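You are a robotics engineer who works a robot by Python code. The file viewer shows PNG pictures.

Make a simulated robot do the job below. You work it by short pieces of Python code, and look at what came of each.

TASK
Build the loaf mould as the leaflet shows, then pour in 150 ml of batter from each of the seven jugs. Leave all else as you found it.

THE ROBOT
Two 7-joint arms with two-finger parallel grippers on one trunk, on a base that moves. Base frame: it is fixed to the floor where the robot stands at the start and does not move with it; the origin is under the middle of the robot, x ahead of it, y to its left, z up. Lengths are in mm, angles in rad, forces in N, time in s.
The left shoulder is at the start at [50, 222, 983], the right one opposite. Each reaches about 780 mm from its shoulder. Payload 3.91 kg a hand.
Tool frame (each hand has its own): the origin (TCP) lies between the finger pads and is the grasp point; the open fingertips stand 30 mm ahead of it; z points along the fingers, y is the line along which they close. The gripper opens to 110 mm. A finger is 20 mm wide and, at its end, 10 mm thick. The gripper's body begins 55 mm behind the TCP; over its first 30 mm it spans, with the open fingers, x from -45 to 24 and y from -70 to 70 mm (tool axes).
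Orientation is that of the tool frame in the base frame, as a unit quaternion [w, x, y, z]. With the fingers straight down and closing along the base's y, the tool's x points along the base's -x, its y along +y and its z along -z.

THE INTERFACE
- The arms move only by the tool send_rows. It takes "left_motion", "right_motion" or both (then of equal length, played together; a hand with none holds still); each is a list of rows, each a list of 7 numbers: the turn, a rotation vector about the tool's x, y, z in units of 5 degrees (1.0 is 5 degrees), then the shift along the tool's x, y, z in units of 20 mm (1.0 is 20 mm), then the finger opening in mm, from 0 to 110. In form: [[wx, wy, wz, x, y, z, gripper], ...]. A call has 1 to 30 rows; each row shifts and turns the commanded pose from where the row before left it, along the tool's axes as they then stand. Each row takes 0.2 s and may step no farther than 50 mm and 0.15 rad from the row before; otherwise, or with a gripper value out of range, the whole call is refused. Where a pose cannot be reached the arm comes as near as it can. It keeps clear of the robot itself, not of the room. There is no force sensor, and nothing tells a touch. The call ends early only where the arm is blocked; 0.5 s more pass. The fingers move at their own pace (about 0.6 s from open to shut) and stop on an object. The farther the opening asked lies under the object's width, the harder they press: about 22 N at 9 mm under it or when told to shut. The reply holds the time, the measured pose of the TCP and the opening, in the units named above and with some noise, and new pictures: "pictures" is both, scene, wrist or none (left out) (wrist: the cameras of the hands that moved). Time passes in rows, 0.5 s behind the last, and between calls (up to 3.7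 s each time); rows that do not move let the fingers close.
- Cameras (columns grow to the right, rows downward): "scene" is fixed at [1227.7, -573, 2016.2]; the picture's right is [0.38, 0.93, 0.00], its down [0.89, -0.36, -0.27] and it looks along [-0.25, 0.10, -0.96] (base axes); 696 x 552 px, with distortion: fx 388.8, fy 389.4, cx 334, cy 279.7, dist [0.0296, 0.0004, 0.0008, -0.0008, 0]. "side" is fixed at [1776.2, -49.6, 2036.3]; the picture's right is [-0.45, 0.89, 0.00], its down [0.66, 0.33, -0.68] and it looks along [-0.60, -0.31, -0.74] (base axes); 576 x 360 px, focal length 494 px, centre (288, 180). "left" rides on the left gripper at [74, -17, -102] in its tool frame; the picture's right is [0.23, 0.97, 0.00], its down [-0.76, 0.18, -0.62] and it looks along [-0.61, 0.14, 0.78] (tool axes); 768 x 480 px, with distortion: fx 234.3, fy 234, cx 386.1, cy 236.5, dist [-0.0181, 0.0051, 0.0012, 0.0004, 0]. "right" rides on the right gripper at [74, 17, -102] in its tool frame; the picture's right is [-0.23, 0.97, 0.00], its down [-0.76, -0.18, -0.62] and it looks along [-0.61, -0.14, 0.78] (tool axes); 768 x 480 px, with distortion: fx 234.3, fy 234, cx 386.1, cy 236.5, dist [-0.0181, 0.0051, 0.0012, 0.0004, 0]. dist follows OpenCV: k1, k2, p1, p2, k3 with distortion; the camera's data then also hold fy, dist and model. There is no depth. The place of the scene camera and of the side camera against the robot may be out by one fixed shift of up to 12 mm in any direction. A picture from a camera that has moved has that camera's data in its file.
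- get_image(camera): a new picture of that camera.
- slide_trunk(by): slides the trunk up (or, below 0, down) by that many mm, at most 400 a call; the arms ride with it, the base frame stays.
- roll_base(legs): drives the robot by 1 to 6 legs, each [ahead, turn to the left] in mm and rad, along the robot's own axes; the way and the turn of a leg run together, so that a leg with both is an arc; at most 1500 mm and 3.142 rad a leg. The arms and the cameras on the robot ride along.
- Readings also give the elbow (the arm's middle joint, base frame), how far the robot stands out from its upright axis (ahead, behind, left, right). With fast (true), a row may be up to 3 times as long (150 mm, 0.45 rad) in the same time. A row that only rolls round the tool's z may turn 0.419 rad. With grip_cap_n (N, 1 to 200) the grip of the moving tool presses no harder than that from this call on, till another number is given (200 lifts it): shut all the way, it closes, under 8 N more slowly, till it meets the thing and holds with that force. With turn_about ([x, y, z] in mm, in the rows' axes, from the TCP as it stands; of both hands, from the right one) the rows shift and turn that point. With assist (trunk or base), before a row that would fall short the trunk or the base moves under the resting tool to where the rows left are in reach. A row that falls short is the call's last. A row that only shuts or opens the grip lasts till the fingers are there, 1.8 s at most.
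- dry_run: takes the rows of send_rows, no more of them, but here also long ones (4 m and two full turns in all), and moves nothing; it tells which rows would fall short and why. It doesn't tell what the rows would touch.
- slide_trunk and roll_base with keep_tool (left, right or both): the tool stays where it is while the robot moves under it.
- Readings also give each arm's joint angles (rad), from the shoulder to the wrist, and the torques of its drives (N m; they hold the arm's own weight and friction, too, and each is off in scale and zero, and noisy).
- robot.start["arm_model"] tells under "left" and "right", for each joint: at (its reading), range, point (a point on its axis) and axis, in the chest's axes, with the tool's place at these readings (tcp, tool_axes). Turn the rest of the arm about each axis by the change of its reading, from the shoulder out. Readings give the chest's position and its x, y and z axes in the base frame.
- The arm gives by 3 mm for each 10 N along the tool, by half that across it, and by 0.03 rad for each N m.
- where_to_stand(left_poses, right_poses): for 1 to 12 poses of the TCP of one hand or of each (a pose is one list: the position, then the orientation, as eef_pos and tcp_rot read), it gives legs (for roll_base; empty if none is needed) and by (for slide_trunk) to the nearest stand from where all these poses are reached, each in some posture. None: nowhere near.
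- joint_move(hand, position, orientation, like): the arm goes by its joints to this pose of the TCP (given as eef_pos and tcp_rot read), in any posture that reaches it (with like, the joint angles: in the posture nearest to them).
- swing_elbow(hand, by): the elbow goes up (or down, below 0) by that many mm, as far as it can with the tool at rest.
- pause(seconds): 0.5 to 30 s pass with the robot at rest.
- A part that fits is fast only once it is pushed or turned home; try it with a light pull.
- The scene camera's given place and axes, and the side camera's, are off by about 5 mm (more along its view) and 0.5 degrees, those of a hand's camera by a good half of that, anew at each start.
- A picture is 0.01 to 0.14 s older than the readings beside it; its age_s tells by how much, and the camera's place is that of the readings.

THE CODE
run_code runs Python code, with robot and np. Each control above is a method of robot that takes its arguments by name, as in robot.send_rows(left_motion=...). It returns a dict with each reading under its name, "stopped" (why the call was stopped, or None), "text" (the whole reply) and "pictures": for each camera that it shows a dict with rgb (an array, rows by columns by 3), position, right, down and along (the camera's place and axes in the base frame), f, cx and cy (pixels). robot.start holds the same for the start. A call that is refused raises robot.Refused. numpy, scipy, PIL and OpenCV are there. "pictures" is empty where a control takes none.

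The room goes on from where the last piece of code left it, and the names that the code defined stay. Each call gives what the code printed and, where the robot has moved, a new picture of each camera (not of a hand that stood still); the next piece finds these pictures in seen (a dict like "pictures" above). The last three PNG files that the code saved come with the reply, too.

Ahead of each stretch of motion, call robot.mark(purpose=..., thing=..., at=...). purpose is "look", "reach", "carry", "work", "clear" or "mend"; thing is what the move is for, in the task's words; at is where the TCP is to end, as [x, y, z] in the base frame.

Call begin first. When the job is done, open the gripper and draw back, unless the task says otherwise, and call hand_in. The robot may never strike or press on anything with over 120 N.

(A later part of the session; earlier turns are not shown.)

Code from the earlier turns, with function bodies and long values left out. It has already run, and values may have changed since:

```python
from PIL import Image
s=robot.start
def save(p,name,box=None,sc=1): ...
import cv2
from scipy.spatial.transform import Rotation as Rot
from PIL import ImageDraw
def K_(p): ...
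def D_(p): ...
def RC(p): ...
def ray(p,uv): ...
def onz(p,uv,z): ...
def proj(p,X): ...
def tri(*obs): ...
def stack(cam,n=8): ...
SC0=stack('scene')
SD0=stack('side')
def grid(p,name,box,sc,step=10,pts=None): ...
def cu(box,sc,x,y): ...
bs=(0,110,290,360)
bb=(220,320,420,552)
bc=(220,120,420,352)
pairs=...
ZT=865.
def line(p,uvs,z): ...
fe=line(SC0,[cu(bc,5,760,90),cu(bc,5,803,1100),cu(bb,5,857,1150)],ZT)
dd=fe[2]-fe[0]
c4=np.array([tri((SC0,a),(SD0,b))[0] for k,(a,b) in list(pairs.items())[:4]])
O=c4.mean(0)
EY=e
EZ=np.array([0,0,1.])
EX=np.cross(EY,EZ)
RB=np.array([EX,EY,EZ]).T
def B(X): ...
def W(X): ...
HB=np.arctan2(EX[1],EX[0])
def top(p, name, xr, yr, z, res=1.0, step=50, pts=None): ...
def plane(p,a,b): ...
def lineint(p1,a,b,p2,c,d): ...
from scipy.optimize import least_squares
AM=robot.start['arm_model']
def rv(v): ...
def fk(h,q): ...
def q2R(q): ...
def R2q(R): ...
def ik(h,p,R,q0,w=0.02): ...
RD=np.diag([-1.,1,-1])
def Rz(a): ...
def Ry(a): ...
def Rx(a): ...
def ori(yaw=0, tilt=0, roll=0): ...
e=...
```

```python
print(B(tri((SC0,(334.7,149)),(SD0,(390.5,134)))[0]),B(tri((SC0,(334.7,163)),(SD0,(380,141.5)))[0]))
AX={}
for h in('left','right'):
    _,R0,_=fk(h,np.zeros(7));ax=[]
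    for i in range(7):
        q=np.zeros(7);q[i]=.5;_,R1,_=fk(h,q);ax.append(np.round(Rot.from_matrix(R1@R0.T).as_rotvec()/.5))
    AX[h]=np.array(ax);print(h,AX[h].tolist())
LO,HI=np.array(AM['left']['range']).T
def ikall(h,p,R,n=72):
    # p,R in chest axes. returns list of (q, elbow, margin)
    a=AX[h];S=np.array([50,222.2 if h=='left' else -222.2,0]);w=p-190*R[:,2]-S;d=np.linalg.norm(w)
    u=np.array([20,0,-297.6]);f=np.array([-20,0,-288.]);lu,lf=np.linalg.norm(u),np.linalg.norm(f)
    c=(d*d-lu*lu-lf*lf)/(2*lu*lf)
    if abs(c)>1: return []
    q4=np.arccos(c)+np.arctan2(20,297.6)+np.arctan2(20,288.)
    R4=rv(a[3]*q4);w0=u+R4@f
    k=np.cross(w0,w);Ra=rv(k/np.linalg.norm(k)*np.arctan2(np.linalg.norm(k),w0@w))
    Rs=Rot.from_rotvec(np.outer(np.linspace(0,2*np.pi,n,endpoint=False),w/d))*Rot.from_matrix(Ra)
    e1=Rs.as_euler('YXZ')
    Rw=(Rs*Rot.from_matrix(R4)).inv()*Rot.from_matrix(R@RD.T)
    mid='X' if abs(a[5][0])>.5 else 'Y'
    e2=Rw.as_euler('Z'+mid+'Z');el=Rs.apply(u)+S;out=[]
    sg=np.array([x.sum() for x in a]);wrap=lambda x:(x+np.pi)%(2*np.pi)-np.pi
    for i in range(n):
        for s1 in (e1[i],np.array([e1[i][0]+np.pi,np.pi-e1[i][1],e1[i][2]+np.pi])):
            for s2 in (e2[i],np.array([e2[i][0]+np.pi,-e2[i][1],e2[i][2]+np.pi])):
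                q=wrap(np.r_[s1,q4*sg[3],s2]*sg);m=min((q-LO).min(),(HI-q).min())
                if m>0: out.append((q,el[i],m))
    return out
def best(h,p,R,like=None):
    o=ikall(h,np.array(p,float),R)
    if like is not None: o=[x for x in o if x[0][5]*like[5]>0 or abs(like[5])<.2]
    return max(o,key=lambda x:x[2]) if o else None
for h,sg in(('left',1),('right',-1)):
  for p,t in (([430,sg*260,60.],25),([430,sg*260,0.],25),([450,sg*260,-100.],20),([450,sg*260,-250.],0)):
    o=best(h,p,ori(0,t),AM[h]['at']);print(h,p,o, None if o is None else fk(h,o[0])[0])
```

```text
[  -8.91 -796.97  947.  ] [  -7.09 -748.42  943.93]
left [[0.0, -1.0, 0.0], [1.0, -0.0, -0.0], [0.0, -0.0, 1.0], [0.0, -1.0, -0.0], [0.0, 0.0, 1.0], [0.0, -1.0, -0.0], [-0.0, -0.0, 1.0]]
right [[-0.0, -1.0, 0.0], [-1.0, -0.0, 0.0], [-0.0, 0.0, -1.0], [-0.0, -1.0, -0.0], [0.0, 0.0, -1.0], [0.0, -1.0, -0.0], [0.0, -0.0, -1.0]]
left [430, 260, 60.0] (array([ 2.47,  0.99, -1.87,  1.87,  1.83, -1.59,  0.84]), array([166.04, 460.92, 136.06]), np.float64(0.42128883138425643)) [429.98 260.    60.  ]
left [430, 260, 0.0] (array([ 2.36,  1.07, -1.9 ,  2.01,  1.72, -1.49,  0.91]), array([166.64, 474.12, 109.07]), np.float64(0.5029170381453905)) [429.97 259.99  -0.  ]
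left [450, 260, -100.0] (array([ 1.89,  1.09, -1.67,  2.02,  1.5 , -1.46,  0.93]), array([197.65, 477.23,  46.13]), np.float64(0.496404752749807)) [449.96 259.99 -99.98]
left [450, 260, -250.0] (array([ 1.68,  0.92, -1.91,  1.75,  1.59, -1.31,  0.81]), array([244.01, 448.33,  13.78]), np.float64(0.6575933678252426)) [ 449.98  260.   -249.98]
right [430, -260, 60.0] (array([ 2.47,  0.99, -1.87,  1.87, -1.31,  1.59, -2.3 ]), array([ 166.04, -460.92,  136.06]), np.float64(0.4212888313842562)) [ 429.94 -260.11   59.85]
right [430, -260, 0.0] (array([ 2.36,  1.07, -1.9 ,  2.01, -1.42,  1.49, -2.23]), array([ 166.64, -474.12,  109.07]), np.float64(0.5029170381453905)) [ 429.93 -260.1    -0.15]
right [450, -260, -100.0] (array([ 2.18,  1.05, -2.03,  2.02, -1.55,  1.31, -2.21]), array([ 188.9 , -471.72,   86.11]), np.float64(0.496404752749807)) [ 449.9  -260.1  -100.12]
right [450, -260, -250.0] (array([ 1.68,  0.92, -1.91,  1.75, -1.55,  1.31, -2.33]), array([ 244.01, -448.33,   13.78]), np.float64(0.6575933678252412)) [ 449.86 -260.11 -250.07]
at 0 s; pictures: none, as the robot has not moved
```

```python
def chestB(st): # st=(X,Y,heading deg,z)
    return np.array([st[0],st[1],st[3]],float),Rz(st[2])
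def sols(h,st,p,R,n=72):
    c,Rc=chestB(st);return ikall(h,Rc.T@(np.array(p,float)-c),Rc.T@R,n)
def fam(st,p,R,h='right',f=lambda q:q[2]>0 and q[5]>0):
    o=[x for x in sols(h,st,p,R) if f(x[0])]
    if not o: return None
    x=max(o,key=lambda x:x[2]);c,Rc=chestB(st)
    return x[0].round(2).tolist(),(Rc@x[1]+c).round().tolist(),round(x[2],2)
st=(-445,220,90,1190)
for p in ([290,450,960],[290,450,1060],[50,0,975],[50,0,1100],[-50,0,975],[-72,-150,1000],[72,-150,1000],[-72,150,1000],[0,700,890],[-30,420,930],[170,270,885]):
    for yaw in (90,0,-90,180):
        print(p,yaw,fam(st,p,ori(yaw)))
print('wheel',tri((SC0,(385,121)),(SD0,(499,201))), onz(SD0,(494,229),0), onz(SD0,(424,204),0))
```

```text
[290, 450, 960] 90 ([1.74, 0.83, 1.88, 0.9, 1.2, 1.31, 1.48], [9.0, 456.0, 1216.0], np.float64(0.69))
[290, 450, 960] 0 ([-0.61, 1.4, 0.75, 0.9, -1.76, 1.58, -2.36], [73.0, 260.0, 1150.0], np.float64(0.42))
[290, 450, 960] -90 ([1.74, 0.83, 1.88, 0.9, 1.2, 1.31, -1.66], [9.0, 456.0, 1216.0], np.float64(0.69))
[290, 450, 960] 180 ([1.74, 0.83, 1.88, 0.9, 1.2, 1.31, -0.09], [9.0, 456.0, 1216.0], np.float64(0.69))
[290, 450, 1060] 90 ([2.27, 0.82, 1.88, 0.88, 0.66, 1.32, 1.64], [9.0, 418.0, 1306.0], np.float64(0.69))
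[290, 450, 1060] 0 ([2.73, 0.98, 2.23, 0.88, -0.16, 1.24, -2.74], [33.0, 343.0, 1325.0], np.float64(0.24))
[290, 450, 1060] -90 ([2.27, 0.82, 1.88, 0.88, 0.66, 1.32, -1.5], [9.0, 418.0, 1306.0], np.float64(0.69))
[290, 450, 1060] 180 ([2.27, 0.82, 1.88, 0.88, 0.66, 1.32, 0.07], [9.0, 418.0, 1306.0], np.float64(0.69))
[50, 0, 975] 90 ([2.38, 1.41, 0.94, 1.85, 1.51, 1.37, -0.15], [74.0, 282.0, 1220.0], np.float64(0.59))
[50, 0, 975] 0 ([2.38, 1.41, 0.94, 1.85, 1.51, 1.37, 1.42], [74.0, 282.0, 1220.0], np.float64(0.59))
[50, 0, 975] -90 ([-1.11, -0.05, 1.9, 1.85, -1.97, 1.96, -1.5], [-220.0, 0.0, 1062.0], np.float64(0.04))
[50, 0, 975] 180 ([2.38, 1.41, 0.94, 1.85, 1.51, 1.37, -1.73], [74.0, 282.0, 1220.0], np.float64(0.59))
[50, 0, 1100] 90 ([2.63, 1.32, 0.37, 1.79, 1.32, 1.67, -0.13], [67.0, 286.0, 1258.0], np.float64(0.33))
[50, 0, 1100] 0 ([2.63, 1.32, 0.37, 1.79, 1.32, 1.67, 1.44], [67.0, 286.0, 1258.0], np.float64(0.33))
[50, 0, 1100] -90 ([0.95, 1.5, 1.82, 1.79, 1.53, 1.94, 2.97], [75.0, 268.0, 1185.0], np.float64(0.03))
[50, 0, 1100] 180 ([2.63, 1.32, 0.37, 1.79, 1.32, 1.67, -1.7], [67.0, 286.0, 1258.0], np.float64(0.33))
[-50, 0, 975] 90 ([1.08, 1.53, 2.15, 2.12, 1.63, 1.51, -0.52], [75.0, 259.0, 1183.0], np.float64(0.39))
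[-50, 0, 975] 0 ([1.08, 1.53, 2.15, 2.12, 1.63, 1.51, 1.05], [75.0, 259.0, 1183.0], np.float64(0.39))
[-50, 0, 975] -90 ([1.08, 1.53, 2.15, 2.12, 1.63, 1.51, 2.62], [75.0, 259.0, 1183.0], np.float64(0.38))
[-50, 0, 975] 180 ([1.08, 1.53, 2.15, 2.12, 1.63, 1.51, -2.09], [75.0, 259.0, 1183.0], np.float64(0.39))
[-72, -150, 1000] 90 ([1.33, 2.05, 1.9, 1.55, 1.46, 1.46, -0.44], [32.0, 118.0, 1220.0], np.float64(0.51))
[-72, -150, 1000] 0 ([1.33, 2.05, 1.9, 1.55, 1.46, 1.46, 1.13], [32.0, 118.0, 1220.0], np.float64(0.51))
[-72, -150, 1000] -90 ([1.59, 2.04, 1.54, 1.55, 1.58, 1.58, 2.7], [34.0, 118.0, 1187.0], np.float64(0.31))
[-72, -150, 1000] 180 ([1.33, 2.05, 1.9, 1.55, 1.46, 1.46, -2.01], [32.0, 118.0, 1220.0], np.float64(0.51))
[72, -150, 1000] 90 ([1.34, 1.98, 1.93, 1.15, 1.43, 1.48, 0.03], [43.0, 136.0, 1214.0], np.float64(0.53))
[72, -150, 1000] 0 ([1.34, 1.98, 1.93, 1.15, 1.43, 1.48, 1.6], [43.0, 136.0, 1214.0], np.float64(0.53))
[72, -150, 1000] -90 ([2.25, 2.22, 0.3, 1.15, 2.27, 1.97, -2.97], [10.0, 113.0, 1089.0], np.float64(0.03))
[72, -150, 1000] 180 ([1.34, 1.98, 1.93, 1.15, 1.43, 1.48, -1.54], [43.0, 136.0, 1214.0], np.float64(0.53))
[-72, 150, 1000] 90 None
[-72, 150, 1000] 0 None
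[-72, 150, 1000] -90 None
[-72, 150, 1000] 180 None
[0, 700, 890] 90 ([1.7, -0.03, 2.18, 1.26, 1.22, 1.05, 2.05], [-216.0, 567.0, 1218.0], np.float64(0.37))
[0, 700, 890] 0 ([1.7, -0.03, 2.18, 1.26, 1.22, 1.05, -2.66], [-216.0, 567.0, 1218.0], np.float64(0.34))
[0, 700, 890] -90 ([1.7, -0.03, 2.18, 1.26, 1.22, 1.05, -1.09], [-216.0, 567.0, 1218.0], np.float64(0.37))
[0, 700, 890] 180 ([1.7, -0.03, 2.18, 1.26, 1.22, 1.05, 0.48], [-216.0, 567.0, 1218.0], np.float64(0.37))
[-30, 420, 930] 90 ([1.47, -0.26, 1.81, 2.38, 1.83, 1.46, 0.99], [-279.0, 561.0, 1157.0], np.float64(0.13))
[-30, 420, 930] 0 ([1.47, -0.26, 1.81, 2.38, 1.83, 1.46, 2.56], [-279.0, 561.0, 1157.0], np.float64(0.13))
[-30, 420, 930] -90 ([1.47, -0.26, 1.81, 2.38, 1.83, 1.46, -2.15], [-279.0, 561.0, 1157.0], np.float64(0.13))
[-30, 420, 930] 180 ([1.47, -0.26, 1.81, 2.38, 1.83, 1.46, -0.58], [-279.0, 561.0, 1157.0], np.float64(0.13))
[170, 270, 885] 90 ([2.27, 0.93, 1.86, 1.74, 1.15, 0.7, 0.74], [27.0, 398.0, 1291.0], np.float64(0.7))
[170, 270, 885] 0 ([2.27, 0.93, 1.86, 1.74, 1.15, 0.7, 2.32], [27.0, 398.0, 1291.0], np.float64(0.69))
[170, 270, 885] -90 ([2.27, 0.93, 1.86, 1.74, 1.15, 0.7, -2.4], [27.0, 398.0, 1291.0], np.float64(0.61))
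[170, 270, 885] 180 ([2.27, 0.93, 1.86, 1.74, 1.15, 0.7, -0.83], [27.0, 398.0, 1291.0], np.float64(0.7))
wheel (array([166.85, 130.39, 413.56]), [13.4, 13.4]) [-59.8  201.13  -0.  ] [ -59.74 -166.01   -0.  ]
at 0 s; pictures: none, as the robot has not moved
```

```python
ST={}
def upd(r):
    for k,v in r.items():
        if k not in('pictures','text'): ST[k]=v
    return r
upd(robot.start)
def stand():
    x,y,h=ST['robot x, y, heading'];b=B([x,y,0]);return np.array([b[0],b[1],np.degrees(h-HB),ST['chest position'][2]])
def simlegs(st,legs,n=10):
    x,y,h=st[0],st[1],np.radians(st[2]);out=[(x,y,h)]
    for d,a in legs:
        for i in range(n):
            hm=h+a/n/2;c=d/n*np.sinc(a/n/2/np.pi);x+=c*np.cos(hm);y+=c*np.sin(hm);h+=a/n;out.append((x,y,h))
    return np.array(out)
st=stand();print(st)
legs=[[150,0.8],[215,0],[520,-0.8-np.radians(st[2]-90)],[660,0]]
P=simlegs(st,legs);print(P[::5]);print('corner clearance',np.hypot(P[:,0]+136,P[:,1]+889).min())
robot.mark(purpose='reach',thing='loaf mould parts',at=W([-215,190,1040]).tolist())
r=upd(robot.roll_base(legs=legs));print(r['text']);print(stand())
```

```text
[  -92.39 -1429.36   110.58   982.  ]
[[  -92.39 -1429.36     1.93]
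 [ -131.91 -1366.21     2.33]
 [ -192.9  -1323.43     2.73]
 [ -291.42 -1280.42     2.73]
 [ -389.94 -1237.4      2.73]
 [ -585.8  -1071.96     2.15]
 [ -659.06  -826.28     1.57]
 [ -659.06  -496.28     1.57]
 [ -659.06  -166.28     1.57]]
corner clearance 420.96980439280884
time: 9.8
left_eef_pos: [1735.0, -122.6, 1047.7]
left_tcp_rot: [0.0, 0.182, 0.983, 0.001]
left_gripper_width: 109.9
left_joint angles: [1.993, -0.052, -1.236, 1.134, 1.855, -2.011, 1.323]
left_joint torques: [16.98, 1.7, 5.56, -0.71, 0.04, -0.02, -0.05]
left_elbow: [1746.4, 132.9, 1111.0]
right_eef_pos: [1555.9, -457.6, 1039.5]
right_tcp_rot: [-0.001, 0.181, 0.983, 0.0]
right_gripper_width: 110.1
right_joint angles: [1.953, -0.209, 1.182, 1.564, 1.157, 2.011, 1.618]
right_joint torques: [12.45, -1.71, -5.36, -1.01, -0.03, -0.03, 0.02]
right_elbow: [1616.9, -205.1, 1097.3]
trunk travel left (down, up): [-225.0, 257.0]
robot x, y, heading: [1382.7, 75.2, -0.363]
stands out: [445.0, 293.0, 293.0, 505.0]
chest position: [1383.4, 74.3, 984.5]
chest axes: [[0.9343, -0.3566, -0.0005], [0.3566, 0.9343, 0.0], [0.0005, -0.0002, 1.0]]
cut short: leg 3
[-645.11 -154.44   89.67  984.5 ]
at 10 s; pictures: scene, right, left, side
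```

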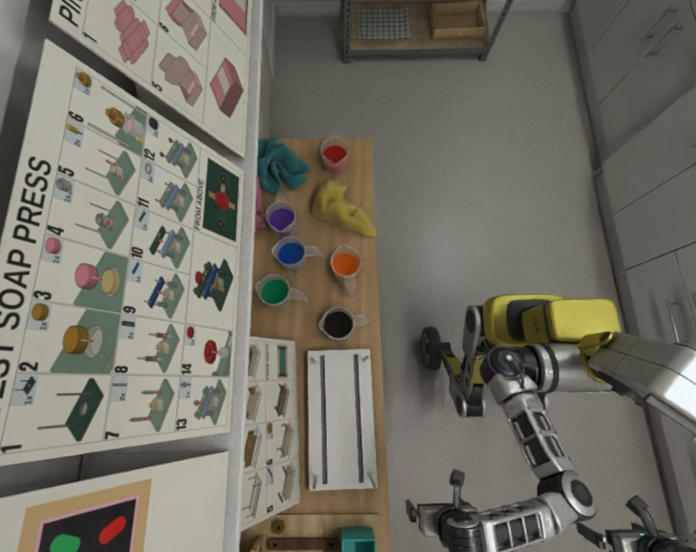

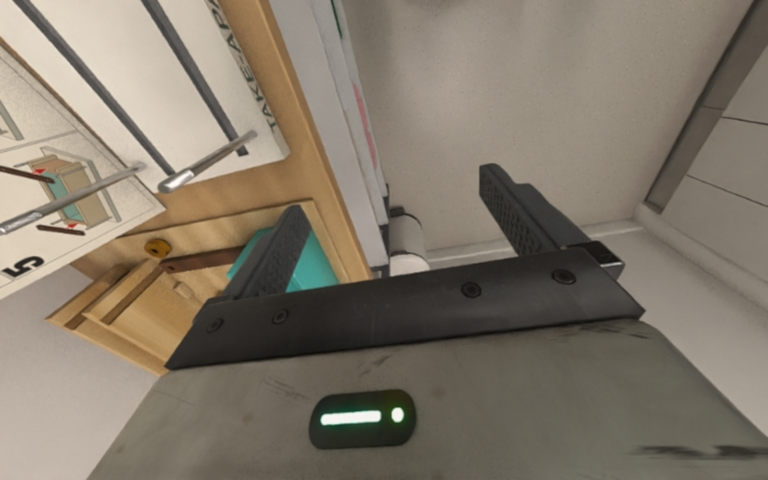

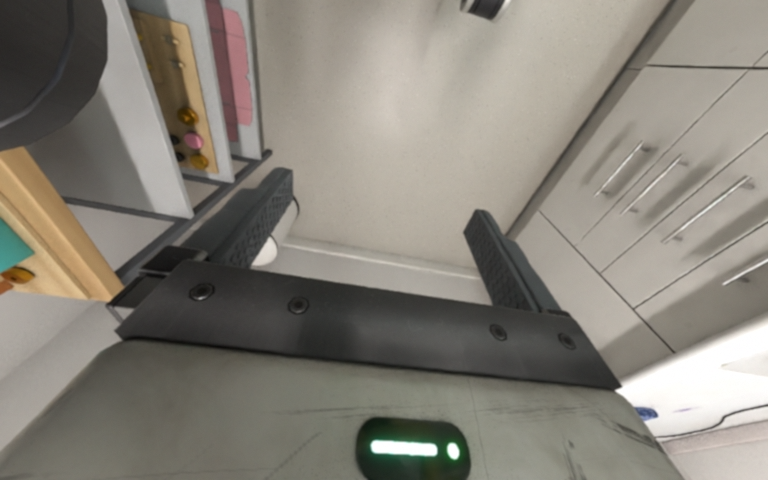

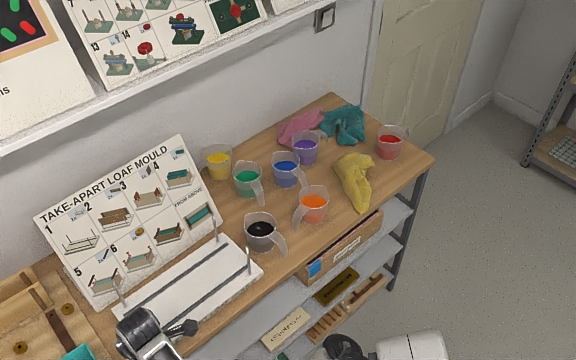

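```python
V={}
V['r0']=stack('right',4);V['l0']=stack('left',4)
robot.mark(purpose='reach',thing='loaf mould parts',at=[1556,-458,1260])
r=upd(robot.slide_trunk(by=220));print(r['text']);print(stand())
V['r1']=stack('right',6);V['l1']=stack('left',6)
top(V['r1'],'a.png',(-200,450),(-250,950),880,1.)
top(V['l1'],'b.png',(-200,450),(-250,950),880,1.)
```

```text
time: 13.1
left_eef_pos: [1734.5, -121.4, 1267.6]
left_tcp_rot: [0.0, 0.181, 0.983, 0.0]
left_gripper_width: 109.9
left_joint angles: [1.993, -0.052, -1.237, 1.136, 1.855, -2.011, 1.325]
left_joint torques: [17.24, 1.47, 5.81, -1.37, 0.13, -0.08, -0.12]
left_elbow: [1742.8, 137.8, 1330.0]
right_eef_pos: [1555.4, -456.3, 1259.2]
right_tcp_rot: [-0.001, 0.181, 0.983, 0.0]
right_gripper_width: 110.1
right_joint angles: [1.953, -0.209, 1.18, 1.566, 1.159, 2.012, 1.616]
right_joint torques: [12.77, -1.3, -5.39, -1.31, -0.08, 0.03, 0.06]
right_elbow: [1618.6, -206.8, 1319.4]
trunk travel left (down, up): [-445.0, 37.0]
robot x, y, heading: [1382.3, 75.3, -0.363]
stands out: [444.0, 293.0, 293.0, 504.0]
chest position: [1382.3, 75.3, 1202.5]
chest axes: [[0.9343, -0.3566, 0.0], [0.3566, 0.9343, 0.0], [0.0, 0.0, 1.0]]
[-645.06 -154.85   89.67 1202.5 ]
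at 13 s; pictures: scene, right, left, side, a.png, b.png
```

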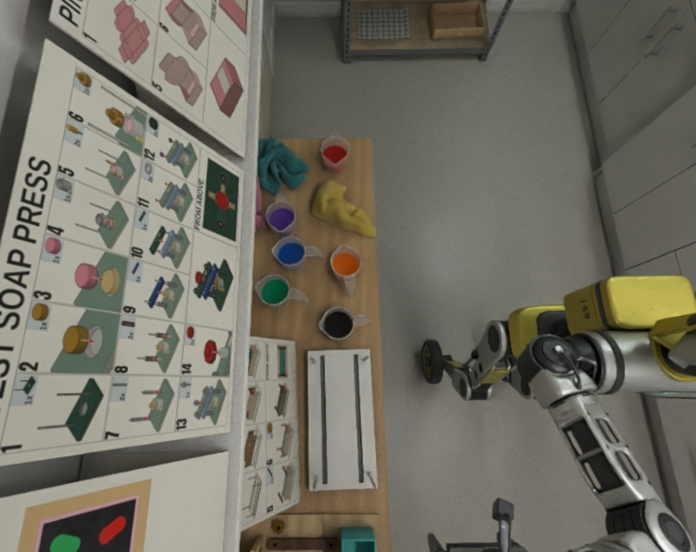

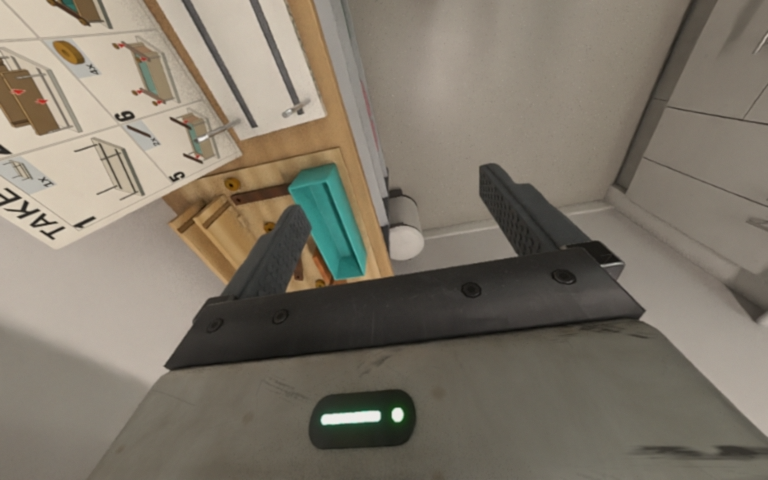

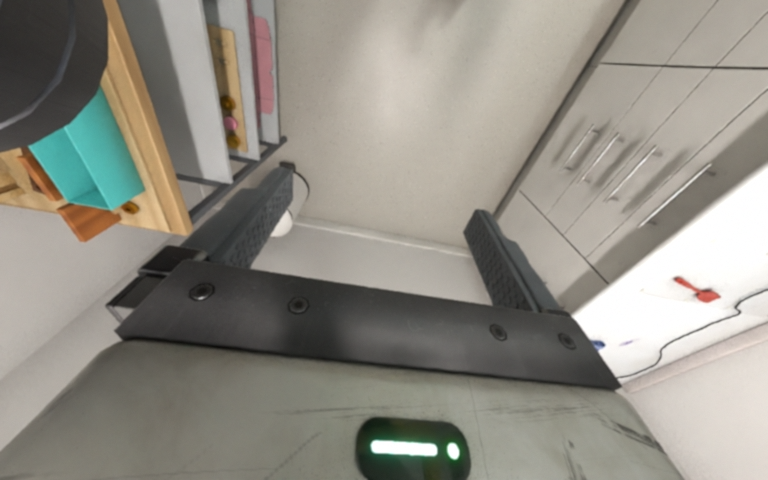

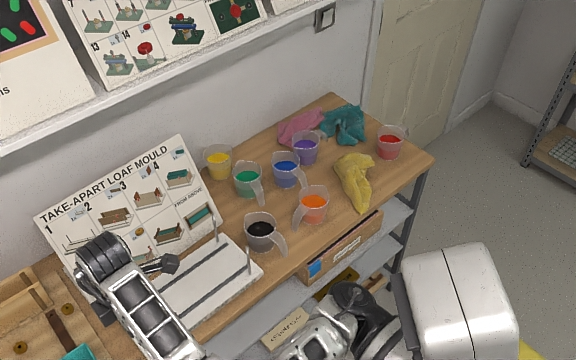

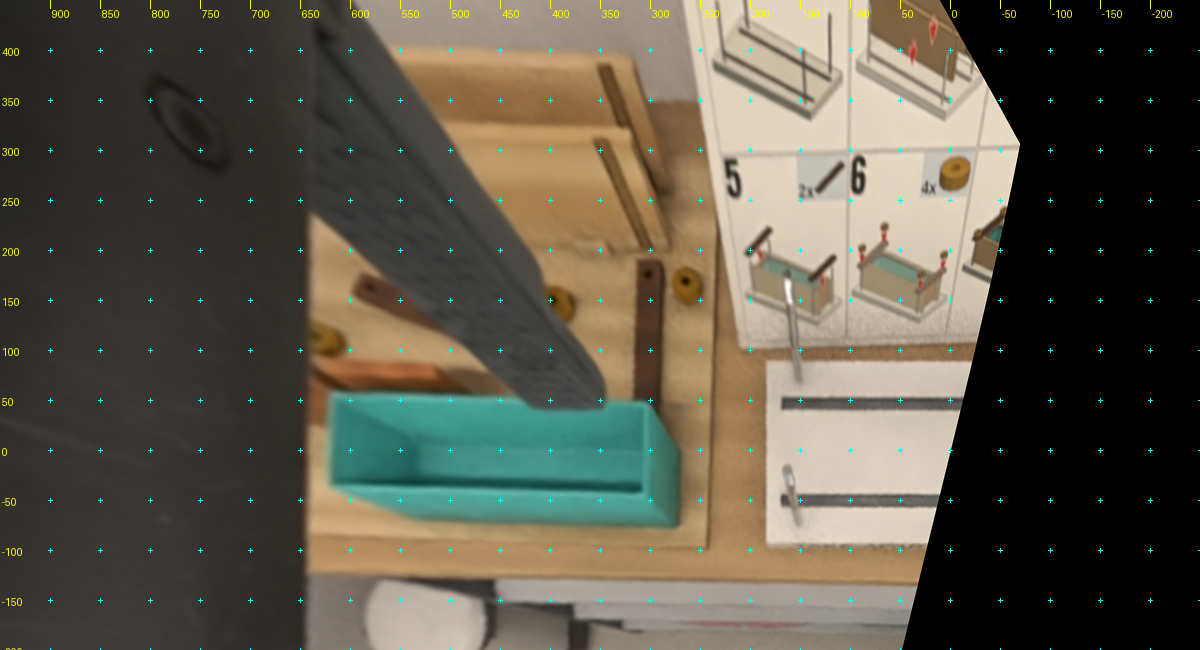

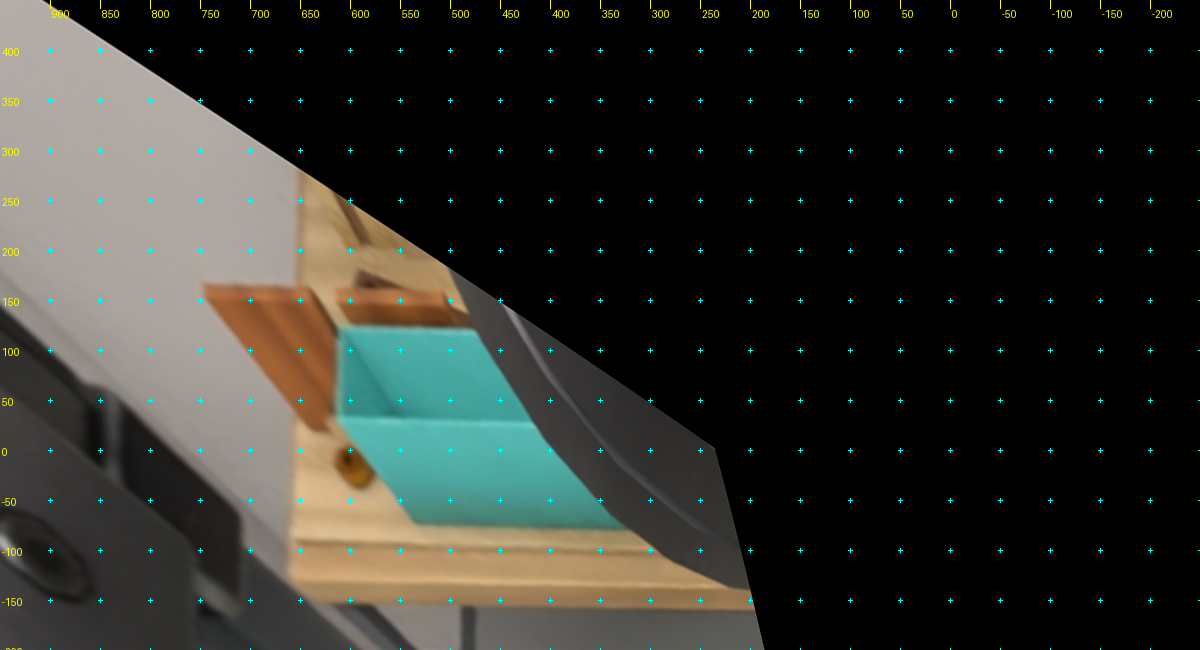

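```python
def onX(p,uv,X):
    d=ray(p,uv)@RB;o=B(p['position']);return o+d*(X-o[0])/d[0]
def onY(p,uv,Y):
    d=ray(p,uv)@RB;o=B(p['position']);return o+d*(Y-o[1])/d[1]
def oz(p,uv,z): return B(onz(p,uv,z))
def tb(*obs):
    X,e=tri(*obs);return B(X),e
SC1=stack('scene',4)
print('knee',[onX(SC1,(478,400),X) for X in(-430,-470,-510)],'wheel',onX(SC1,(432,384),-440))
print('chest',onX(SC1,(660,397),-645))
print('bench leg foot',oz(SD0,(390,290),0),oz(V['l1'],(286,141),0),oz(V['l0'],(271,153),0))
print('shelf corner',tb((V['l1'],(230,183)),(V['l0'],(191,217))),tb((V['l1'],(257,160)),(V['l0'],(233,183))))
print('bin',tb((V['r1'],(405,242)),(V['l1'],(277,222))))
grid(SC1,'a.png',(400,260,696,450),4,20)
save(V['r1'],'b.png',(0,0,440,320),3)
```

```text
knee [array([-430.  ,  -24.33,  744.77]), array([-470.  ,  -19.97,  630.83]), array([-510. ,  -15.6,  516.9])] wheel [-440.    -76.69  137.25]
chest [-645.    -39.5  1175.86]
bench leg foot [-123.79 -884.12    0.  ] [-102.19  679.24    0.  ] [-98.9  677.02   0.  ]
shelf corner (array([-108.45,  645.48,  606.53]), [1.3, 1.3]) (array([-109.32,  647.66,  382.17]), [3.7, 3.7])
bin (array([-121.72, 1057.86,  251.55]), [8.7, 8.7])
at 13 s; pictures: a.png, b.png
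```

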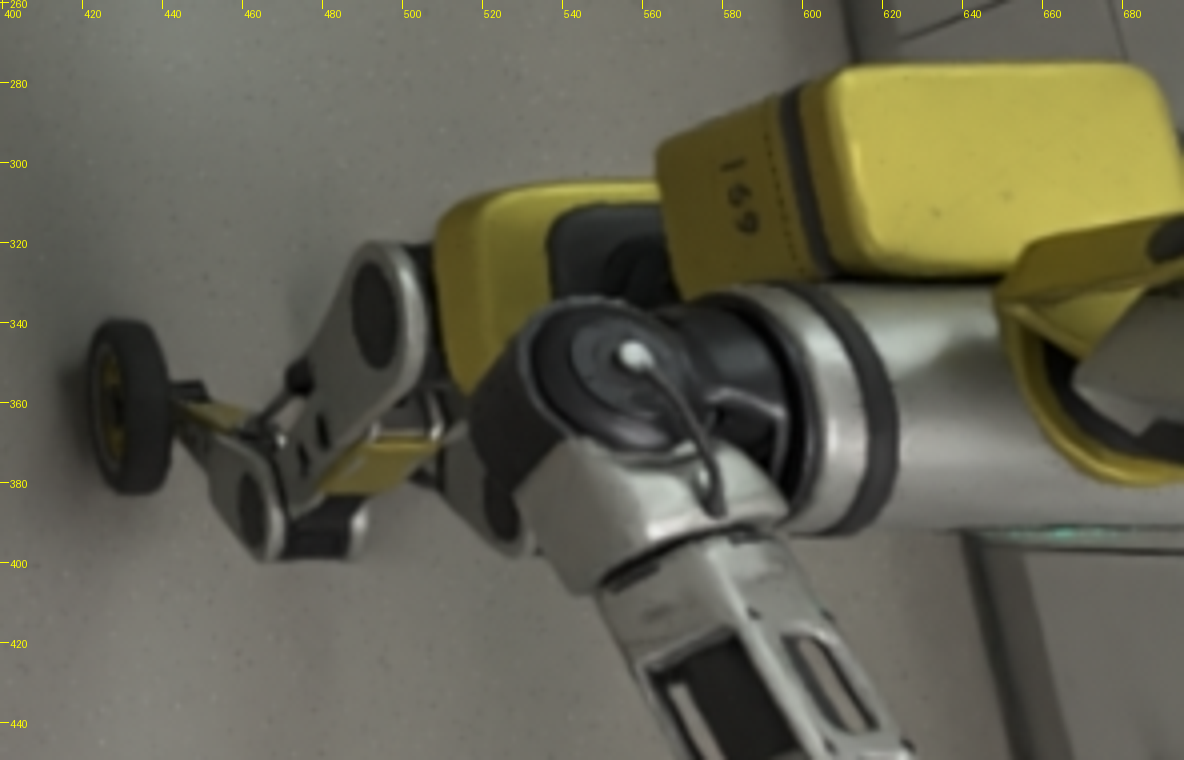

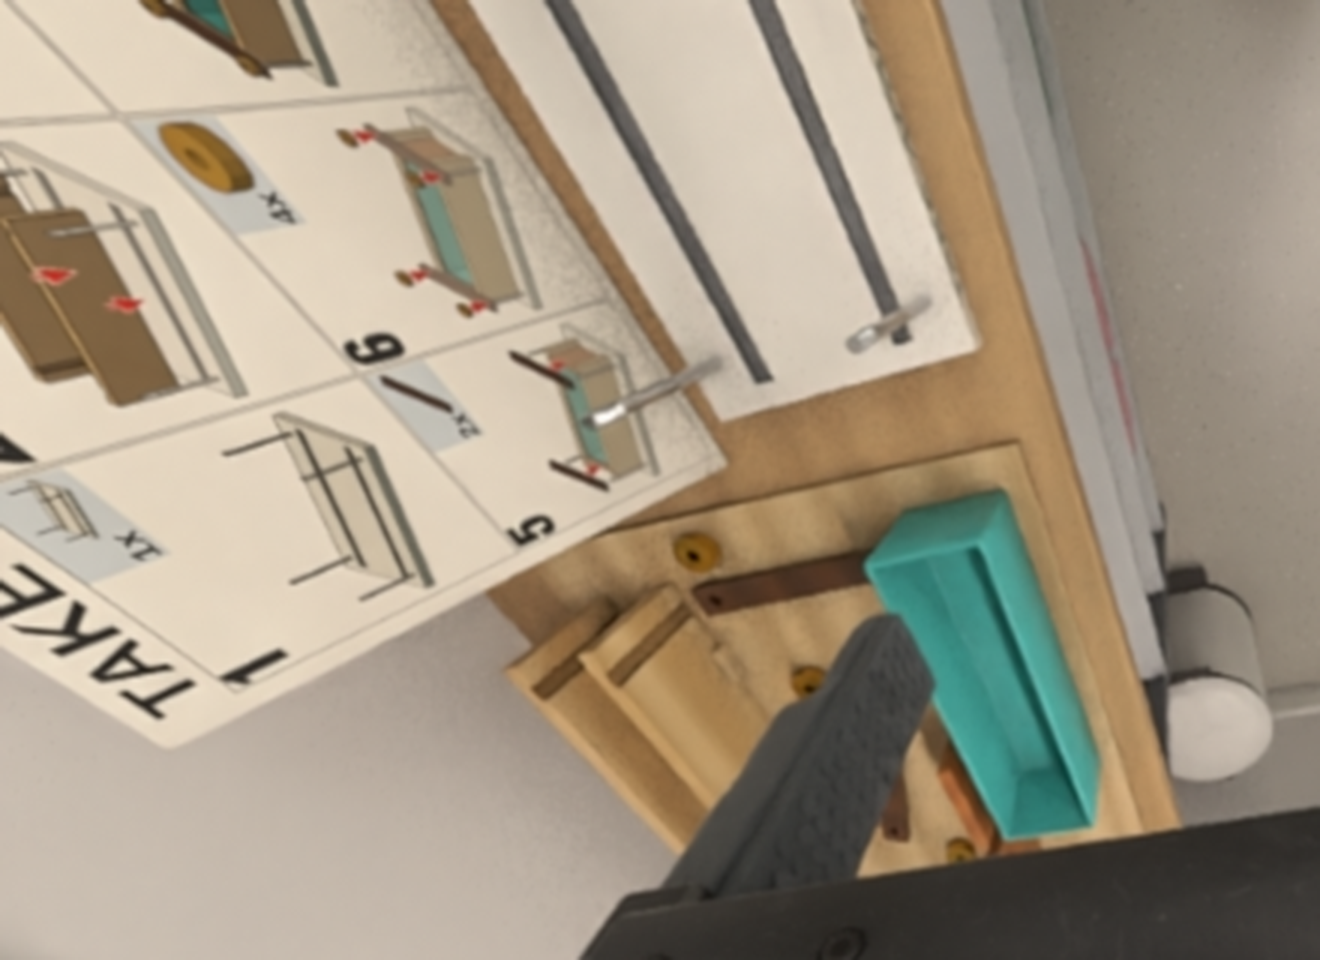

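```python
rr=[robot.get_image(camera='left') for i in range(6)]
print(rr[0].keys())
for x in rr: p=x['pictures']['left'];print(p['position'],p['along'].tolist(),p['age_s'])
fl=lambda q:q[2]<0 and q[5]<0
st=(-325,40,0,1202)
for p in ([0,130,1130],[262,445,955],[262,445,1070],[205,445,955],[50,0,955],[-50,0,955],[-50,0,1100],[-72,-150,1000],[72,-150,1000],[-72,150,1000],[72,150,1000],[25,585,955],[-35,400,940],[-35,400,1090]):
    for yaw in (90,-90):
        print(p,yaw,fam(st,p,ori(yaw),'left',fl))
print(fam(st,[-75,-360,1130],ori(0,20),'right',fl))
```

```text
dict_keys(['stopped', 'text', 'taken', 'pictures'])
[1658.5 -112.2 1369.9] [0.6168, -0.0828, -0.7827] 0.103
[1658.5 -112.2 1369.9] [0.6168, -0.0828, -0.7827] 0.103
[1658.5 -112.2 1369.9] [0.6168, -0.0828, -0.7827] 0.103
[1658.5 -112.2 1369.9] [0.6168, -0.0828, -0.7827] 0.103
[1658.5 -112.2 1369.9] [0.6168, -0.0828, -0.7827] 0.103
[1658.5 -112.2 1369.9] [0.6168, -0.0828, -0.7827] 0.103
[0, 130, 1130] 90 ([2.64, 0.37, -2.3, 2.1, 2.44, -1.07, 2.68], [-129.0, 357.0, 1444.0], np.float64(0.27))
[0, 130, 1130] -90 ([2.02, 0.61, -1.62, 2.1, 2.0, -1.57, -0.09], [-44.0, 415.0, 1313.0], np.float64(0.42))
[262, 445, 955] 90 ([1.54, 0.62, -1.82, 0.62, 1.78, -1.4, 1.55], [-22.0, 420.0, 1190.0], np.float64(0.58))
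[262, 445, 955] -90 ([1.54, 0.62, -1.82, 0.62, 1.78, -1.4, -1.59], [-22.0, 420.0, 1190.0], np.float64(0.58))
[262, 445, 1070] 90 ([1.83, 0.6, -2.08, 0.62, 1.99, -1.55, 1.53], [-25.0, 415.0, 1259.0], np.float64(0.46))
[262, 445, 1070] -90 ([1.83, 0.6, -2.08, 0.62, 1.99, -1.55, -1.61], [-25.0, 415.0, 1259.0], np.float64(0.46))
[205, 445, 955] 90 ([1.6, 0.9, -1.84, 1.12, 1.69, -1.36, 1.78], [-75.0, 484.0, 1203.0], np.float64(0.65))
[205, 445, 955] -90 ([1.6, 0.9, -1.84, 1.12, 1.69, -1.36, -1.36], [-75.0, 484.0, 1203.0], np.float64(0.65))
[50, 0, 955] 90 ([2.17, -0.21, -2.41, 1.68, 2.36, -0.72, 2.81], [-28.0, 186.0, 1351.0], np.float64(0.16))
[50, 0, 955] -90 ([1.5, 0.14, -1.68, 1.68, 1.49, -1.46, -0.03], [22.0, 285.0, 1180.0], np.float64(0.55))
[-50, 0, 955] 90 ([1.7, 0.07, -1.87, 2.0, 1.57, -1.26, -2.81], [22.0, 265.0, 1233.0], np.float64(0.2))
[-50, 0, 955] -90 ([1.48, 0.12, -1.7, 2.0, 1.43, -1.48, 0.32], [21.0, 278.0, 1173.0], np.float64(0.51))
[-50, 0, 1100] 90 ([1.64, 0.1, -1.32, 1.97, 1.74, -1.78, -2.81], [22.0, 272.0, 1227.0], np.float64(0.19))
[-50, 0, 1100] -90 ([2.0, 0.14, -1.61, 1.97, 1.97, -1.42, 0.23], [-4.0, 283.0, 1324.0], np.float64(0.54))
[-72, -150, 1000] 90 ([1.53, -0.39, -1.58, 1.48, 1.53, -1.58, -2.85], [-7.0, 131.0, 1190.0], np.float64(0.01))
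[-72, -150, 1000] -90 ([1.53, -0.39, -1.58, 1.48, 1.53, -1.58, 0.3], [-7.0, 131.0, 1190.0], np.float64(0.01))
[72, -150, 1000] 90 None
[72, -150, 1000] -90 None
[-72, 150, 1000] 90 ([1.31, 0.67, -1.38, 2.47, 1.46, -1.74, -2.95], [-38.0, 433.0, 1142.0], np.float64(0.05))
[-72, 150, 1000] -90 ([1.11, 0.63, -1.2, 2.47, 1.4, -1.91, 0.17], [-46.0, 422.0, 1097.0], np.float64(0.05))
[72, 150, 1000] 90 ([2.14, 0.43, -2.3, 1.94, 1.96, -1.0, 2.77], [-35.0, 372.0, 1340.0], np.float64(0.23))
[72, 150, 1000] -90 ([1.7, 0.62, -1.77, 1.94, 1.63, -1.42, -0.27], [-23.0, 419.0, 1231.0], np.float64(0.58))
[25, 585, 955] 90 ([-0.25, 1.76, -0.14, 1.56, 1.77, -1.19, 1.53], [-243.0, 555.0, 1249.0], np.float64(0.81))
[25, 585, 955] -90 ([-0.25, 1.76, -0.14, 1.56, 1.77, -1.19, -1.61], [-243.0, 555.0, 1249.0], np.float64(0.81))
[-35, 400, 940] 90 ([0.36, 1.62, -0.68, 2.26, 1.41, -1.3, 2.26], [-261.0, 560.0, 1210.0], np.float64(0.25))
[-35, 400, 940] -90 ([0.36, 1.62, -0.68, 2.26, 1.41, -1.3, -0.88], [-261.0, 560.0, 1210.0], np.float64(0.25))
[-35, 400, 1090] 90 ([0.52, 1.68, -0.26, 2.25, 1.81, -1.71, 2.23], [-272.0, 558.0, 1236.0], np.float64(0.26))
[-35, 400, 1090] -90 ([0.52, 1.68, -0.26, 2.25, 1.81, -1.71, -0.91], [-272.0, 558.0, 1236.0], np.float64(0.26))
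([0.83, 2.41, -0.73, 2.41, 2.07, -1.02, 0.19], [-423.0, -390.0, 1357.0], np.float64(0.1))
at 13 s; pictures: none, as the robot has not moved
```

```python
need=[([262,445,955],-90),([262,445,1070],-90),([205,445,955],-90),([50,0,955],-90),([-50,0,955],-90),([-72,-150,1010],0),([72,-150,1010],0),([0,-135,1070],0),([0,150,1000],-90),([72,150,1000],0),([25,585,955],-90),([110,625,905],0),([-35,400,1090],-90),([-72,150,1000],0)]
res=[]
for X in(-400,-380,-360,-340):
  for Y in(-20,10,40,70):
    for hd in(-10,-16,-22,-28):
        if X+140*np.cos(np.radians(hd))-230*np.sin(np.radians(hd))>-160: continue
        m=[]
        for p,yaw in need:
            o=[x[2] for x in sols('left',(X,Y,hd,1202),p,ori(yaw),24) if fl(x[0])];m.append(max(o) if o else -1)
        res.append((min(m[:-1]),m[-1],X,Y,hd,np.array(m)))
res.sort(key=lambda x:-x[0])
for x in res[:14]: print(np.round(x[:5],2),x[5])
```

```text
[   0.25    0.02 -400.     70.    -22.  ] [0.62 0.42 0.64 0.63 0.49 0.4  0.41 0.48 0.27 0.48 0.6  0.67 0.25 0.02]
[   0.25   -1.   -380.     40.    -16.  ] [ 0.53  0.4   0.62  0.61  0.43  0.36  0.37  0.44  0.25  0.53  0.71  0.73  0.29 -1.  ]
[   0.24   -1.   -400.     40.    -22.  ] [ 0.45  0.42  0.6   0.65  0.39  0.49  0.51  0.55  0.24  0.5   0.62  0.7   0.32 -1.  ]
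[   0.23   -1.   -360.     10.    -10.  ] [ 0.35  0.35  0.59  0.59  0.38  0.32  0.34  0.41  0.23  0.52  0.74  0.63  0.34 -1.  ]
[   0.23    0.05 -380.     70.    -16.  ] [0.59 0.39 0.59 0.61 0.53 0.26 0.25 0.34 0.29 0.57 0.7  0.7  0.23 0.05]
[   0.22    0.02 -360.     40.    -10.  ] [0.56 0.45 0.57 0.64 0.47 0.22 0.23 0.31 0.27 0.55 0.73 0.68 0.27 0.02]
[   0.22   -1.   -380.     10.    -16.  ] [ 0.26  0.26  0.64  0.63  0.35  0.45  0.47  0.54  0.22  0.48  0.72  0.53  0.36 -1.  ]
[   0.21    0.11 -400.     70.    -16.  ] [0.35 0.34 0.6  0.61 0.58 0.27 0.21 0.34 0.37 0.62 0.73 0.7  0.3  0.11]
[   0.2   -1.  -340.    40.   -10. ] [ 0.58  0.42  0.57  0.64  0.42  0.21  0.24  0.31  0.2   0.47  0.72  0.69  0.21 -1.  ]
[   0.19   -1.   -380.     70.    -22.  ] [ 0.63  0.43  0.64  0.62  0.43  0.38  0.42  0.48  0.2   0.47  0.54  0.89  0.19 -1.  ]
[   0.18   -1.   -400.     70.    -28.  ] [ 0.57  0.36  0.54  0.67  0.39  0.53  0.56  0.56  0.18  0.46  0.46  0.76  0.22 -1.  ]
[   0.18   -1.   -360.     40.    -16.  ] [ 0.61  0.41  0.61  0.6   0.38  0.34  0.39  0.44  0.18  0.45  0.64  0.73  0.23 -1.  ]
[   0.17   -1.   -360.     70.    -16.  ] [ 0.6   0.39  0.59  0.62  0.47  0.24  0.27  0.34  0.22  0.49  0.63  0.69  0.17 -1.  ]
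[   0.16   -1.   -380.     40.    -22.  ] [ 0.64  0.38  0.55  0.65  0.34  0.47  0.52  0.56  0.16  0.44  0.56  0.78  0.26 -1.  ]
at 13 s; pictures: none, as the robot has not moved
```

```python
def pose(h): return B(ST[h+'_eef_pos']),RB.T@q2R(ST[h+'_tcp_rot'])
def ypr(R):
    return np.degrees(Rot.from_matrix(R@RD.T).as_euler('ZYX'))
GW={'left':110.,'right':110.}
def dense(p0,R0,g0,wps):
    # wps: (pos,R,grip or None,speed mm/row,blend radius)
    P=[np.array(p0,float)];Rs=[R0];G=[g0];Vv=[];rad=[0]
    for w in wps:
        w=list(w)+[None]*(5-len(w))
        P.append(P[-1] if w[0] is None else np.array(w[0],float));Rs.append(Rs[-1] if w[1] is None else w[1]);G.append(G[-1] if w[2] is None else w[2]);Vv.append(w[3] or 36);rad.append(35 if w[4] is None else w[4])
    n=len(wps);L=[max(np.linalg.norm(P[i+1]-P[i]),Rot.from_matrix(Rs[i].T@Rs[i+1]).magnitude()*100,1e-3) for i in range(n)]
    def at(i,t): return P[i]+(P[i+1]-P[i])*t,Rs[i]@rv(Rot.from_matrix(Rs[i].T@Rs[i+1]).as_rotvec()*t),G[i]+(G[i+1]-G[i])*t
    def mix(a,b,t): return a[0]+(b[0]-a[0])*t,a[1]@rv(Rot.from_matrix(a[1].T@b[1]).as_rotvec()*t),a[2]+(b[2]-a[2])*t
    out=[]
    for i in range(n):
        t0=0 if i==0 else min(rad[i]/L[i],.5);t1=1 if i==n-1 else 1-min(rad[i+1]/L[i],.5)
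        for t in np.linspace(t0,t1,24): out.append(at(i,t)+(Vv[i],))
        if i<n-1 and rad[i+1]>0:
            a=at(i,t1);b=at(i,1);c=at(i+1,min(rad[i+1]/L[i+1],.5))
            for t in np.linspace(0,1,14)[1:-1]: out.append(mix(mix(a,b,t),mix(b,c,t),t)+(Vv[i]*(1-t)+Vv[i+1]*t,))
    return out
def sample(D,wmax=0.135,ease=1.5,n=None):
    s=[0]
    for a,b in zip(D[:-1],D[1:]):
        s.append(s[-1]+max(np.linalg.norm(b[0]-a[0])/b[3],Rot.from_matrix(a[1].T@b[1]).magnitude()/wmax,1e-7))
    s=np.array(s);N=n or max(1,int(np.ceil(s[-1]+ease)))
    k=np.arange(N)+.5;v=np.minimum(1,np.minimum(k,N-k)/max(ease,1e-3));u=np.cumsum(v)/v.sum()*s[-1];out=[]
    for x in u:
        i=min(np.searchsorted(s,x),len(s)-1);i=max(i,1);t=np.clip((x-s[i-1])/(s[i]-s[i-1]),0,1);a,b=D[i-1],D[i]
        out.append((a[0]+(b[0]-a[0])*t,a[1]@rv(Rot.from_matrix(a[1].T@b[1]).as_rotvec()*t),a[2]+(b[2]-a[2])*t))
    return out
def torows(p,R,seq):
    rows=[]
    for p1,R1,g in seq:
        rows.append([float(x) for x in np.r_[Rot.from_matrix(R.T@R1).as_rotvec()/np.radians(5),R.T@(p1-p)/20,np.clip(g,0,110)]]);p,R=p1,R1
    return rows
CMD={}
def report(h):
    p,R=pose(h);msg='%s pos %s ypr %s grip %.1f q %s trq %s'%(h,p.round(1),ypr(R).round(2),ST[h+'_gripper_width'],np.round(ST[h+'_joint angles'],2).tolist(),ST[h+'_joint torques'])
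    if h in CMD: msg+='\n   err %s roterr %s chest %s'%((p-CMD[h][0]).round(2),np.degrees(Rot.from_matrix(R@CMD[h][1].T).as_rotvec()).round(2),B(ST['chest position']).round(1))
    print(msg)
def play(h,seq,dry=False,**kw):
    p,R=CMD.get(h) or pose(h);rows=torows(p,R,seq)
    if dry: 
        print(len(rows),'rows',robot.dry_run(**{h+'_motion':rows[:30]})['text']);return
    k=int(np.ceil(len(rows)/30));m=int(np.ceil(len(rows)/k))
    for i in range(0,len(rows),m):
        r=upd(robot.send_rows(**{h+'_motion':rows[i:i+m]},**kw))
        j=min(i+m,len(rows))-1;CMD[h]=(seq[j][0],seq[j][1]);GW[h]=seq[j][2]
        if r['stopped'] or 'short' in r['text']: print('!!',r['text']);report(h);raise RuntimeError('stopped')
    report(h);return r
def go(h,wps,dry=False,wmax=0.135,ease=1.5,**kw):
    p,R=CMD.get(h) or pose(h)
    return play(h,sample(dense(p,R,GW[h],wps),wmax,ease),dry,**kw)
def mark(purpose,thing,p): robot.mark(purpose=purpose,thing=thing,at=[float(x) for x in W(p)])
def rob2B(st,p,R=None):
    c,Rc=chestB(st);q=Rc@np.array([p[0],p[1],0.])+[c[0],c[1],p[2]];return q if R is None else (q,Rc@R)
st=stand();FS=(-398,80,-18.5,1202)
pR,RR=rob2B(st,[340,-370,1120],ori(15,20))
sol=fam(st,pR,RR,'right',fl);print(pR,sol)
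c,Rc=chestB(FS);a=Rc.T@(np.array([0,170,1130])-c);pL,RL=rob2B(st,[a[0],a[1],1130],Rc.T@ori(-90))
print(pL,fam(st,pL,RL,'left',fl))
go('left',[(pL,RL)],dry=True)
mark('reach','side wall of the loaf mould',pL)
r=go('left',[(pL,RL)])
mark('clear','room for building the loaf mould',pR)
r=upd(robot.joint_move(hand='right',position=W(pR).tolist(),orientation=R2q(RB@RR),like=sol[0]));print(r['text']);report('right')
```

```text
[-273.08  182.98 1120.  ] ([0.32, 2.27, -0.35, 2.22, 2.12, -0.88, 0.06], [-190.0, -147.0, 1385.0], np.float64(0.29))
[-854.66  195.25 1130.  ] ([2.19, 0.98, -1.86, 2.12, 1.98, -1.6, -0.15], [-1103.0, 49.0, 1303.0], np.float64(0.39))
11 rows every row is in reach
left pos [-854.   196.3 1130.2] ypr [18.03  0.    0.16] grip 109.9 q [1.83, 1.0, -1.43, 2.12, 1.88, -1.8, -0.08] trq [12.81, -1.73, 5.8, -1.41, 0.16, -0.05, -0.12]
   err [0.66 1.   0.2 ] roterr [ 0.15  0.05 -0.13] chest [-643.7 -154.3 1203.1]
time: 22.3
left_eef_pos: [1784.4, 148.4, 1130.2]
left_tcp_rot: [0.001, 0.722, 0.692, 0.001]
left_gripper_width: 109.9
left_joint angles: [1.838, 1.0, -1.443, 2.121, 1.881, -1.791, -0.086]
left_joint torques: [12.57, -1.3, 5.88, -0.77, 0.01, 0.01, -0.11]
left_elbow: [1754.1, 424.0, 1249.7]
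right_eef_pos: [1568.7, -390.4, 1119.3]
right_tcp_rot: [0.171, 0.05, 0.984, -0.01]
right_gripper_width: 110.1
right_joint angles: [0.333, 2.227, -0.337, 2.224, 2.079, -0.92, 0.098]
right_joint torques: [4.41, 6.91, 4.38, -2.12, -0.14, 0.35, 0.11]
right_elbow: [1227.1, -362.4, 1376.7]
trunk travel left (down, up): [-445.0, 37.0]
robot x, y, heading: [1382.3, 75.4, -0.363]
stands out: [419.0, 293.0, 524.0, 533.0]
chest position: [1382.4, 73.8, 1202.8]
chest axes: [[0.9343, -0.3566, -0.0001], [0.3566, 0.9343, -0.0001], [0.0001, 0.0001, 1.0]]
right pos [-273.9  182.6 1119.3] ypr [104.67 -19.72  -0.16] grip 110.1 q [0.33, 2.23, -0.34, 2.22, 2.08, -0.92, 0.1] trq [4.41, 6.91, 4.38, -2.12, -0.14, 0.35, 0.11]
at 22 s; pictures: scene, right, left, side
```

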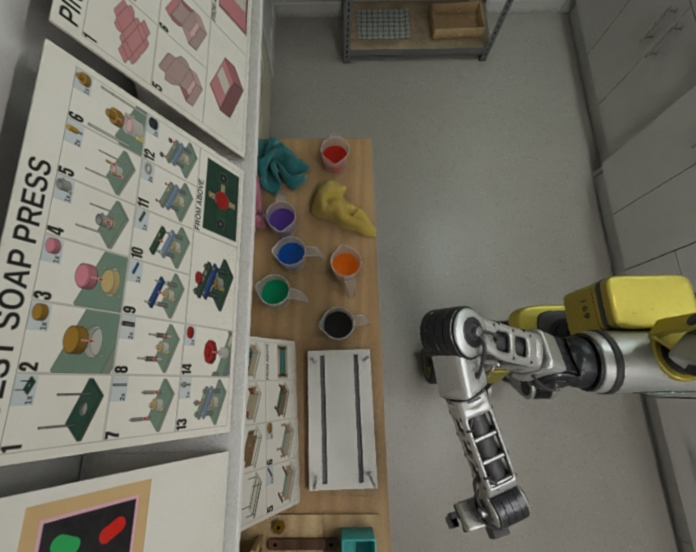

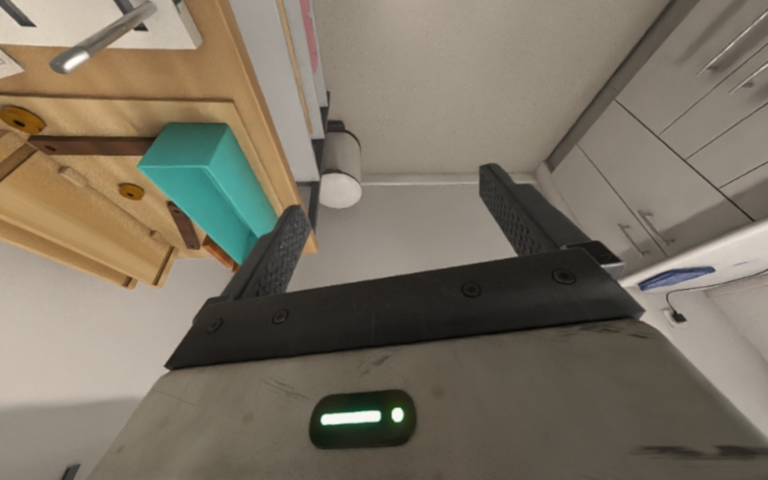

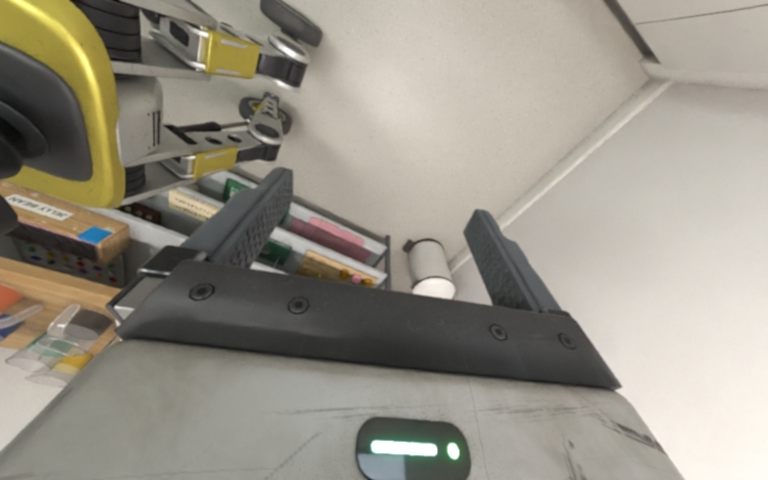

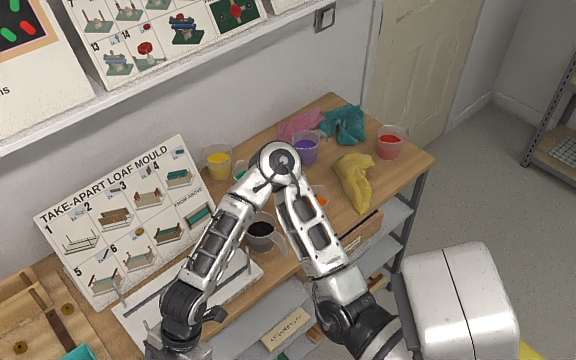

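```python
V['r2']=stack('right',4)
st=stand()
f=lambda x:simlegs(st,[[x[0],0],[x[1],np.radians(FS[2]-st[2])]])[-1][:2]-np.array(FS[:2])
x=least_squares(f,[50,350]).x;legs=[[float(x[0]),0],[float(x[1]),float(np.radians(FS[2]-st[2]))]];print(legs)
mark('reach','side wall of the loaf mould',[0,170,1130])
r=upd(robot.roll_base(legs=legs));print(r['text']);CMD.clear();print(stand());report('left');report('right')
V['l3']=stack('left',6);V['r3']=stack('right',6)
top(V['l3'],'a.png',(-150,250),(-250,300),885,.5)
```

```text
[[58.29951380702975, 0], [353.71511406581385, -1.8878478068697553]]
time: 31.9
left_eef_pos: [1491.2, -635.0, 1130.3]
left_tcp_rot: [0.002, 0.989, -0.149, 0.0]
left_gripper_width: 109.9
left_joint angles: [1.836, 0.998, -1.443, 2.121, 1.88, -1.791, -0.084]
left_joint torques: [12.13, -1.48, 5.85, -1.26, 0.01, -0.04, -0.06]
left_elbow: [1769.2, -678.4, 1252.1]
right_eef_pos: [1023.2, -289.4, 1119.3]
right_tcp_rot: [0.098, 0.809, 0.561, -0.143]
right_gripper_width: 110.1
right_joint angles: [0.333, 2.224, -0.335, 2.224, 2.077, -0.92, 0.099]
right_joint torques: [4.02, 6.69, 4.51, -2.36, -0.04, 0.26, 0.02]
right_elbow: [1138.4, 33.6, 1376.6]
trunk travel left (down, up): [-445.0, 38.0]
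robot x, y, heading: [1522.0, -227.5, -2.192]
stands out: [419.0, 293.0, 523.0, 534.0]
chest position: [1521.4, -227.8, 1203.0]
chest axes: [[-0.582, -0.8132, 0.0], [0.8132, -0.582, 0.0], [0.0, 0.0, 1.0]]
stopped in leg 2: the robot was blocked (the scanner: something stands in the base's way); the commanded pose is now the measured one
[-410.21   81.9   -15.13 1203.  ]
left pos [ -17.7  195.5 1130.3] ypr [-86.67   0.03   0.23] grip 109.9 q [1.84, 1.0, -1.44, 2.12, 1.88, -1.79, -0.08] trq [12.13, -1.48, 5.85, -1.26, 0.01, -0.04, -0.06]
right pos [-177.8 -363.8 1119.3] ypr [ -0.04 -19.97  -0.11] grip 110.1 q [0.33, 2.22, -0.34, 2.22, 2.08, -0.92, 0.1] trq [4.02, 6.69, 4.51, -2.36, -0.04, 0.26, 0.02]
at 32 s; pictures: scene, right, left, side, a.png
```

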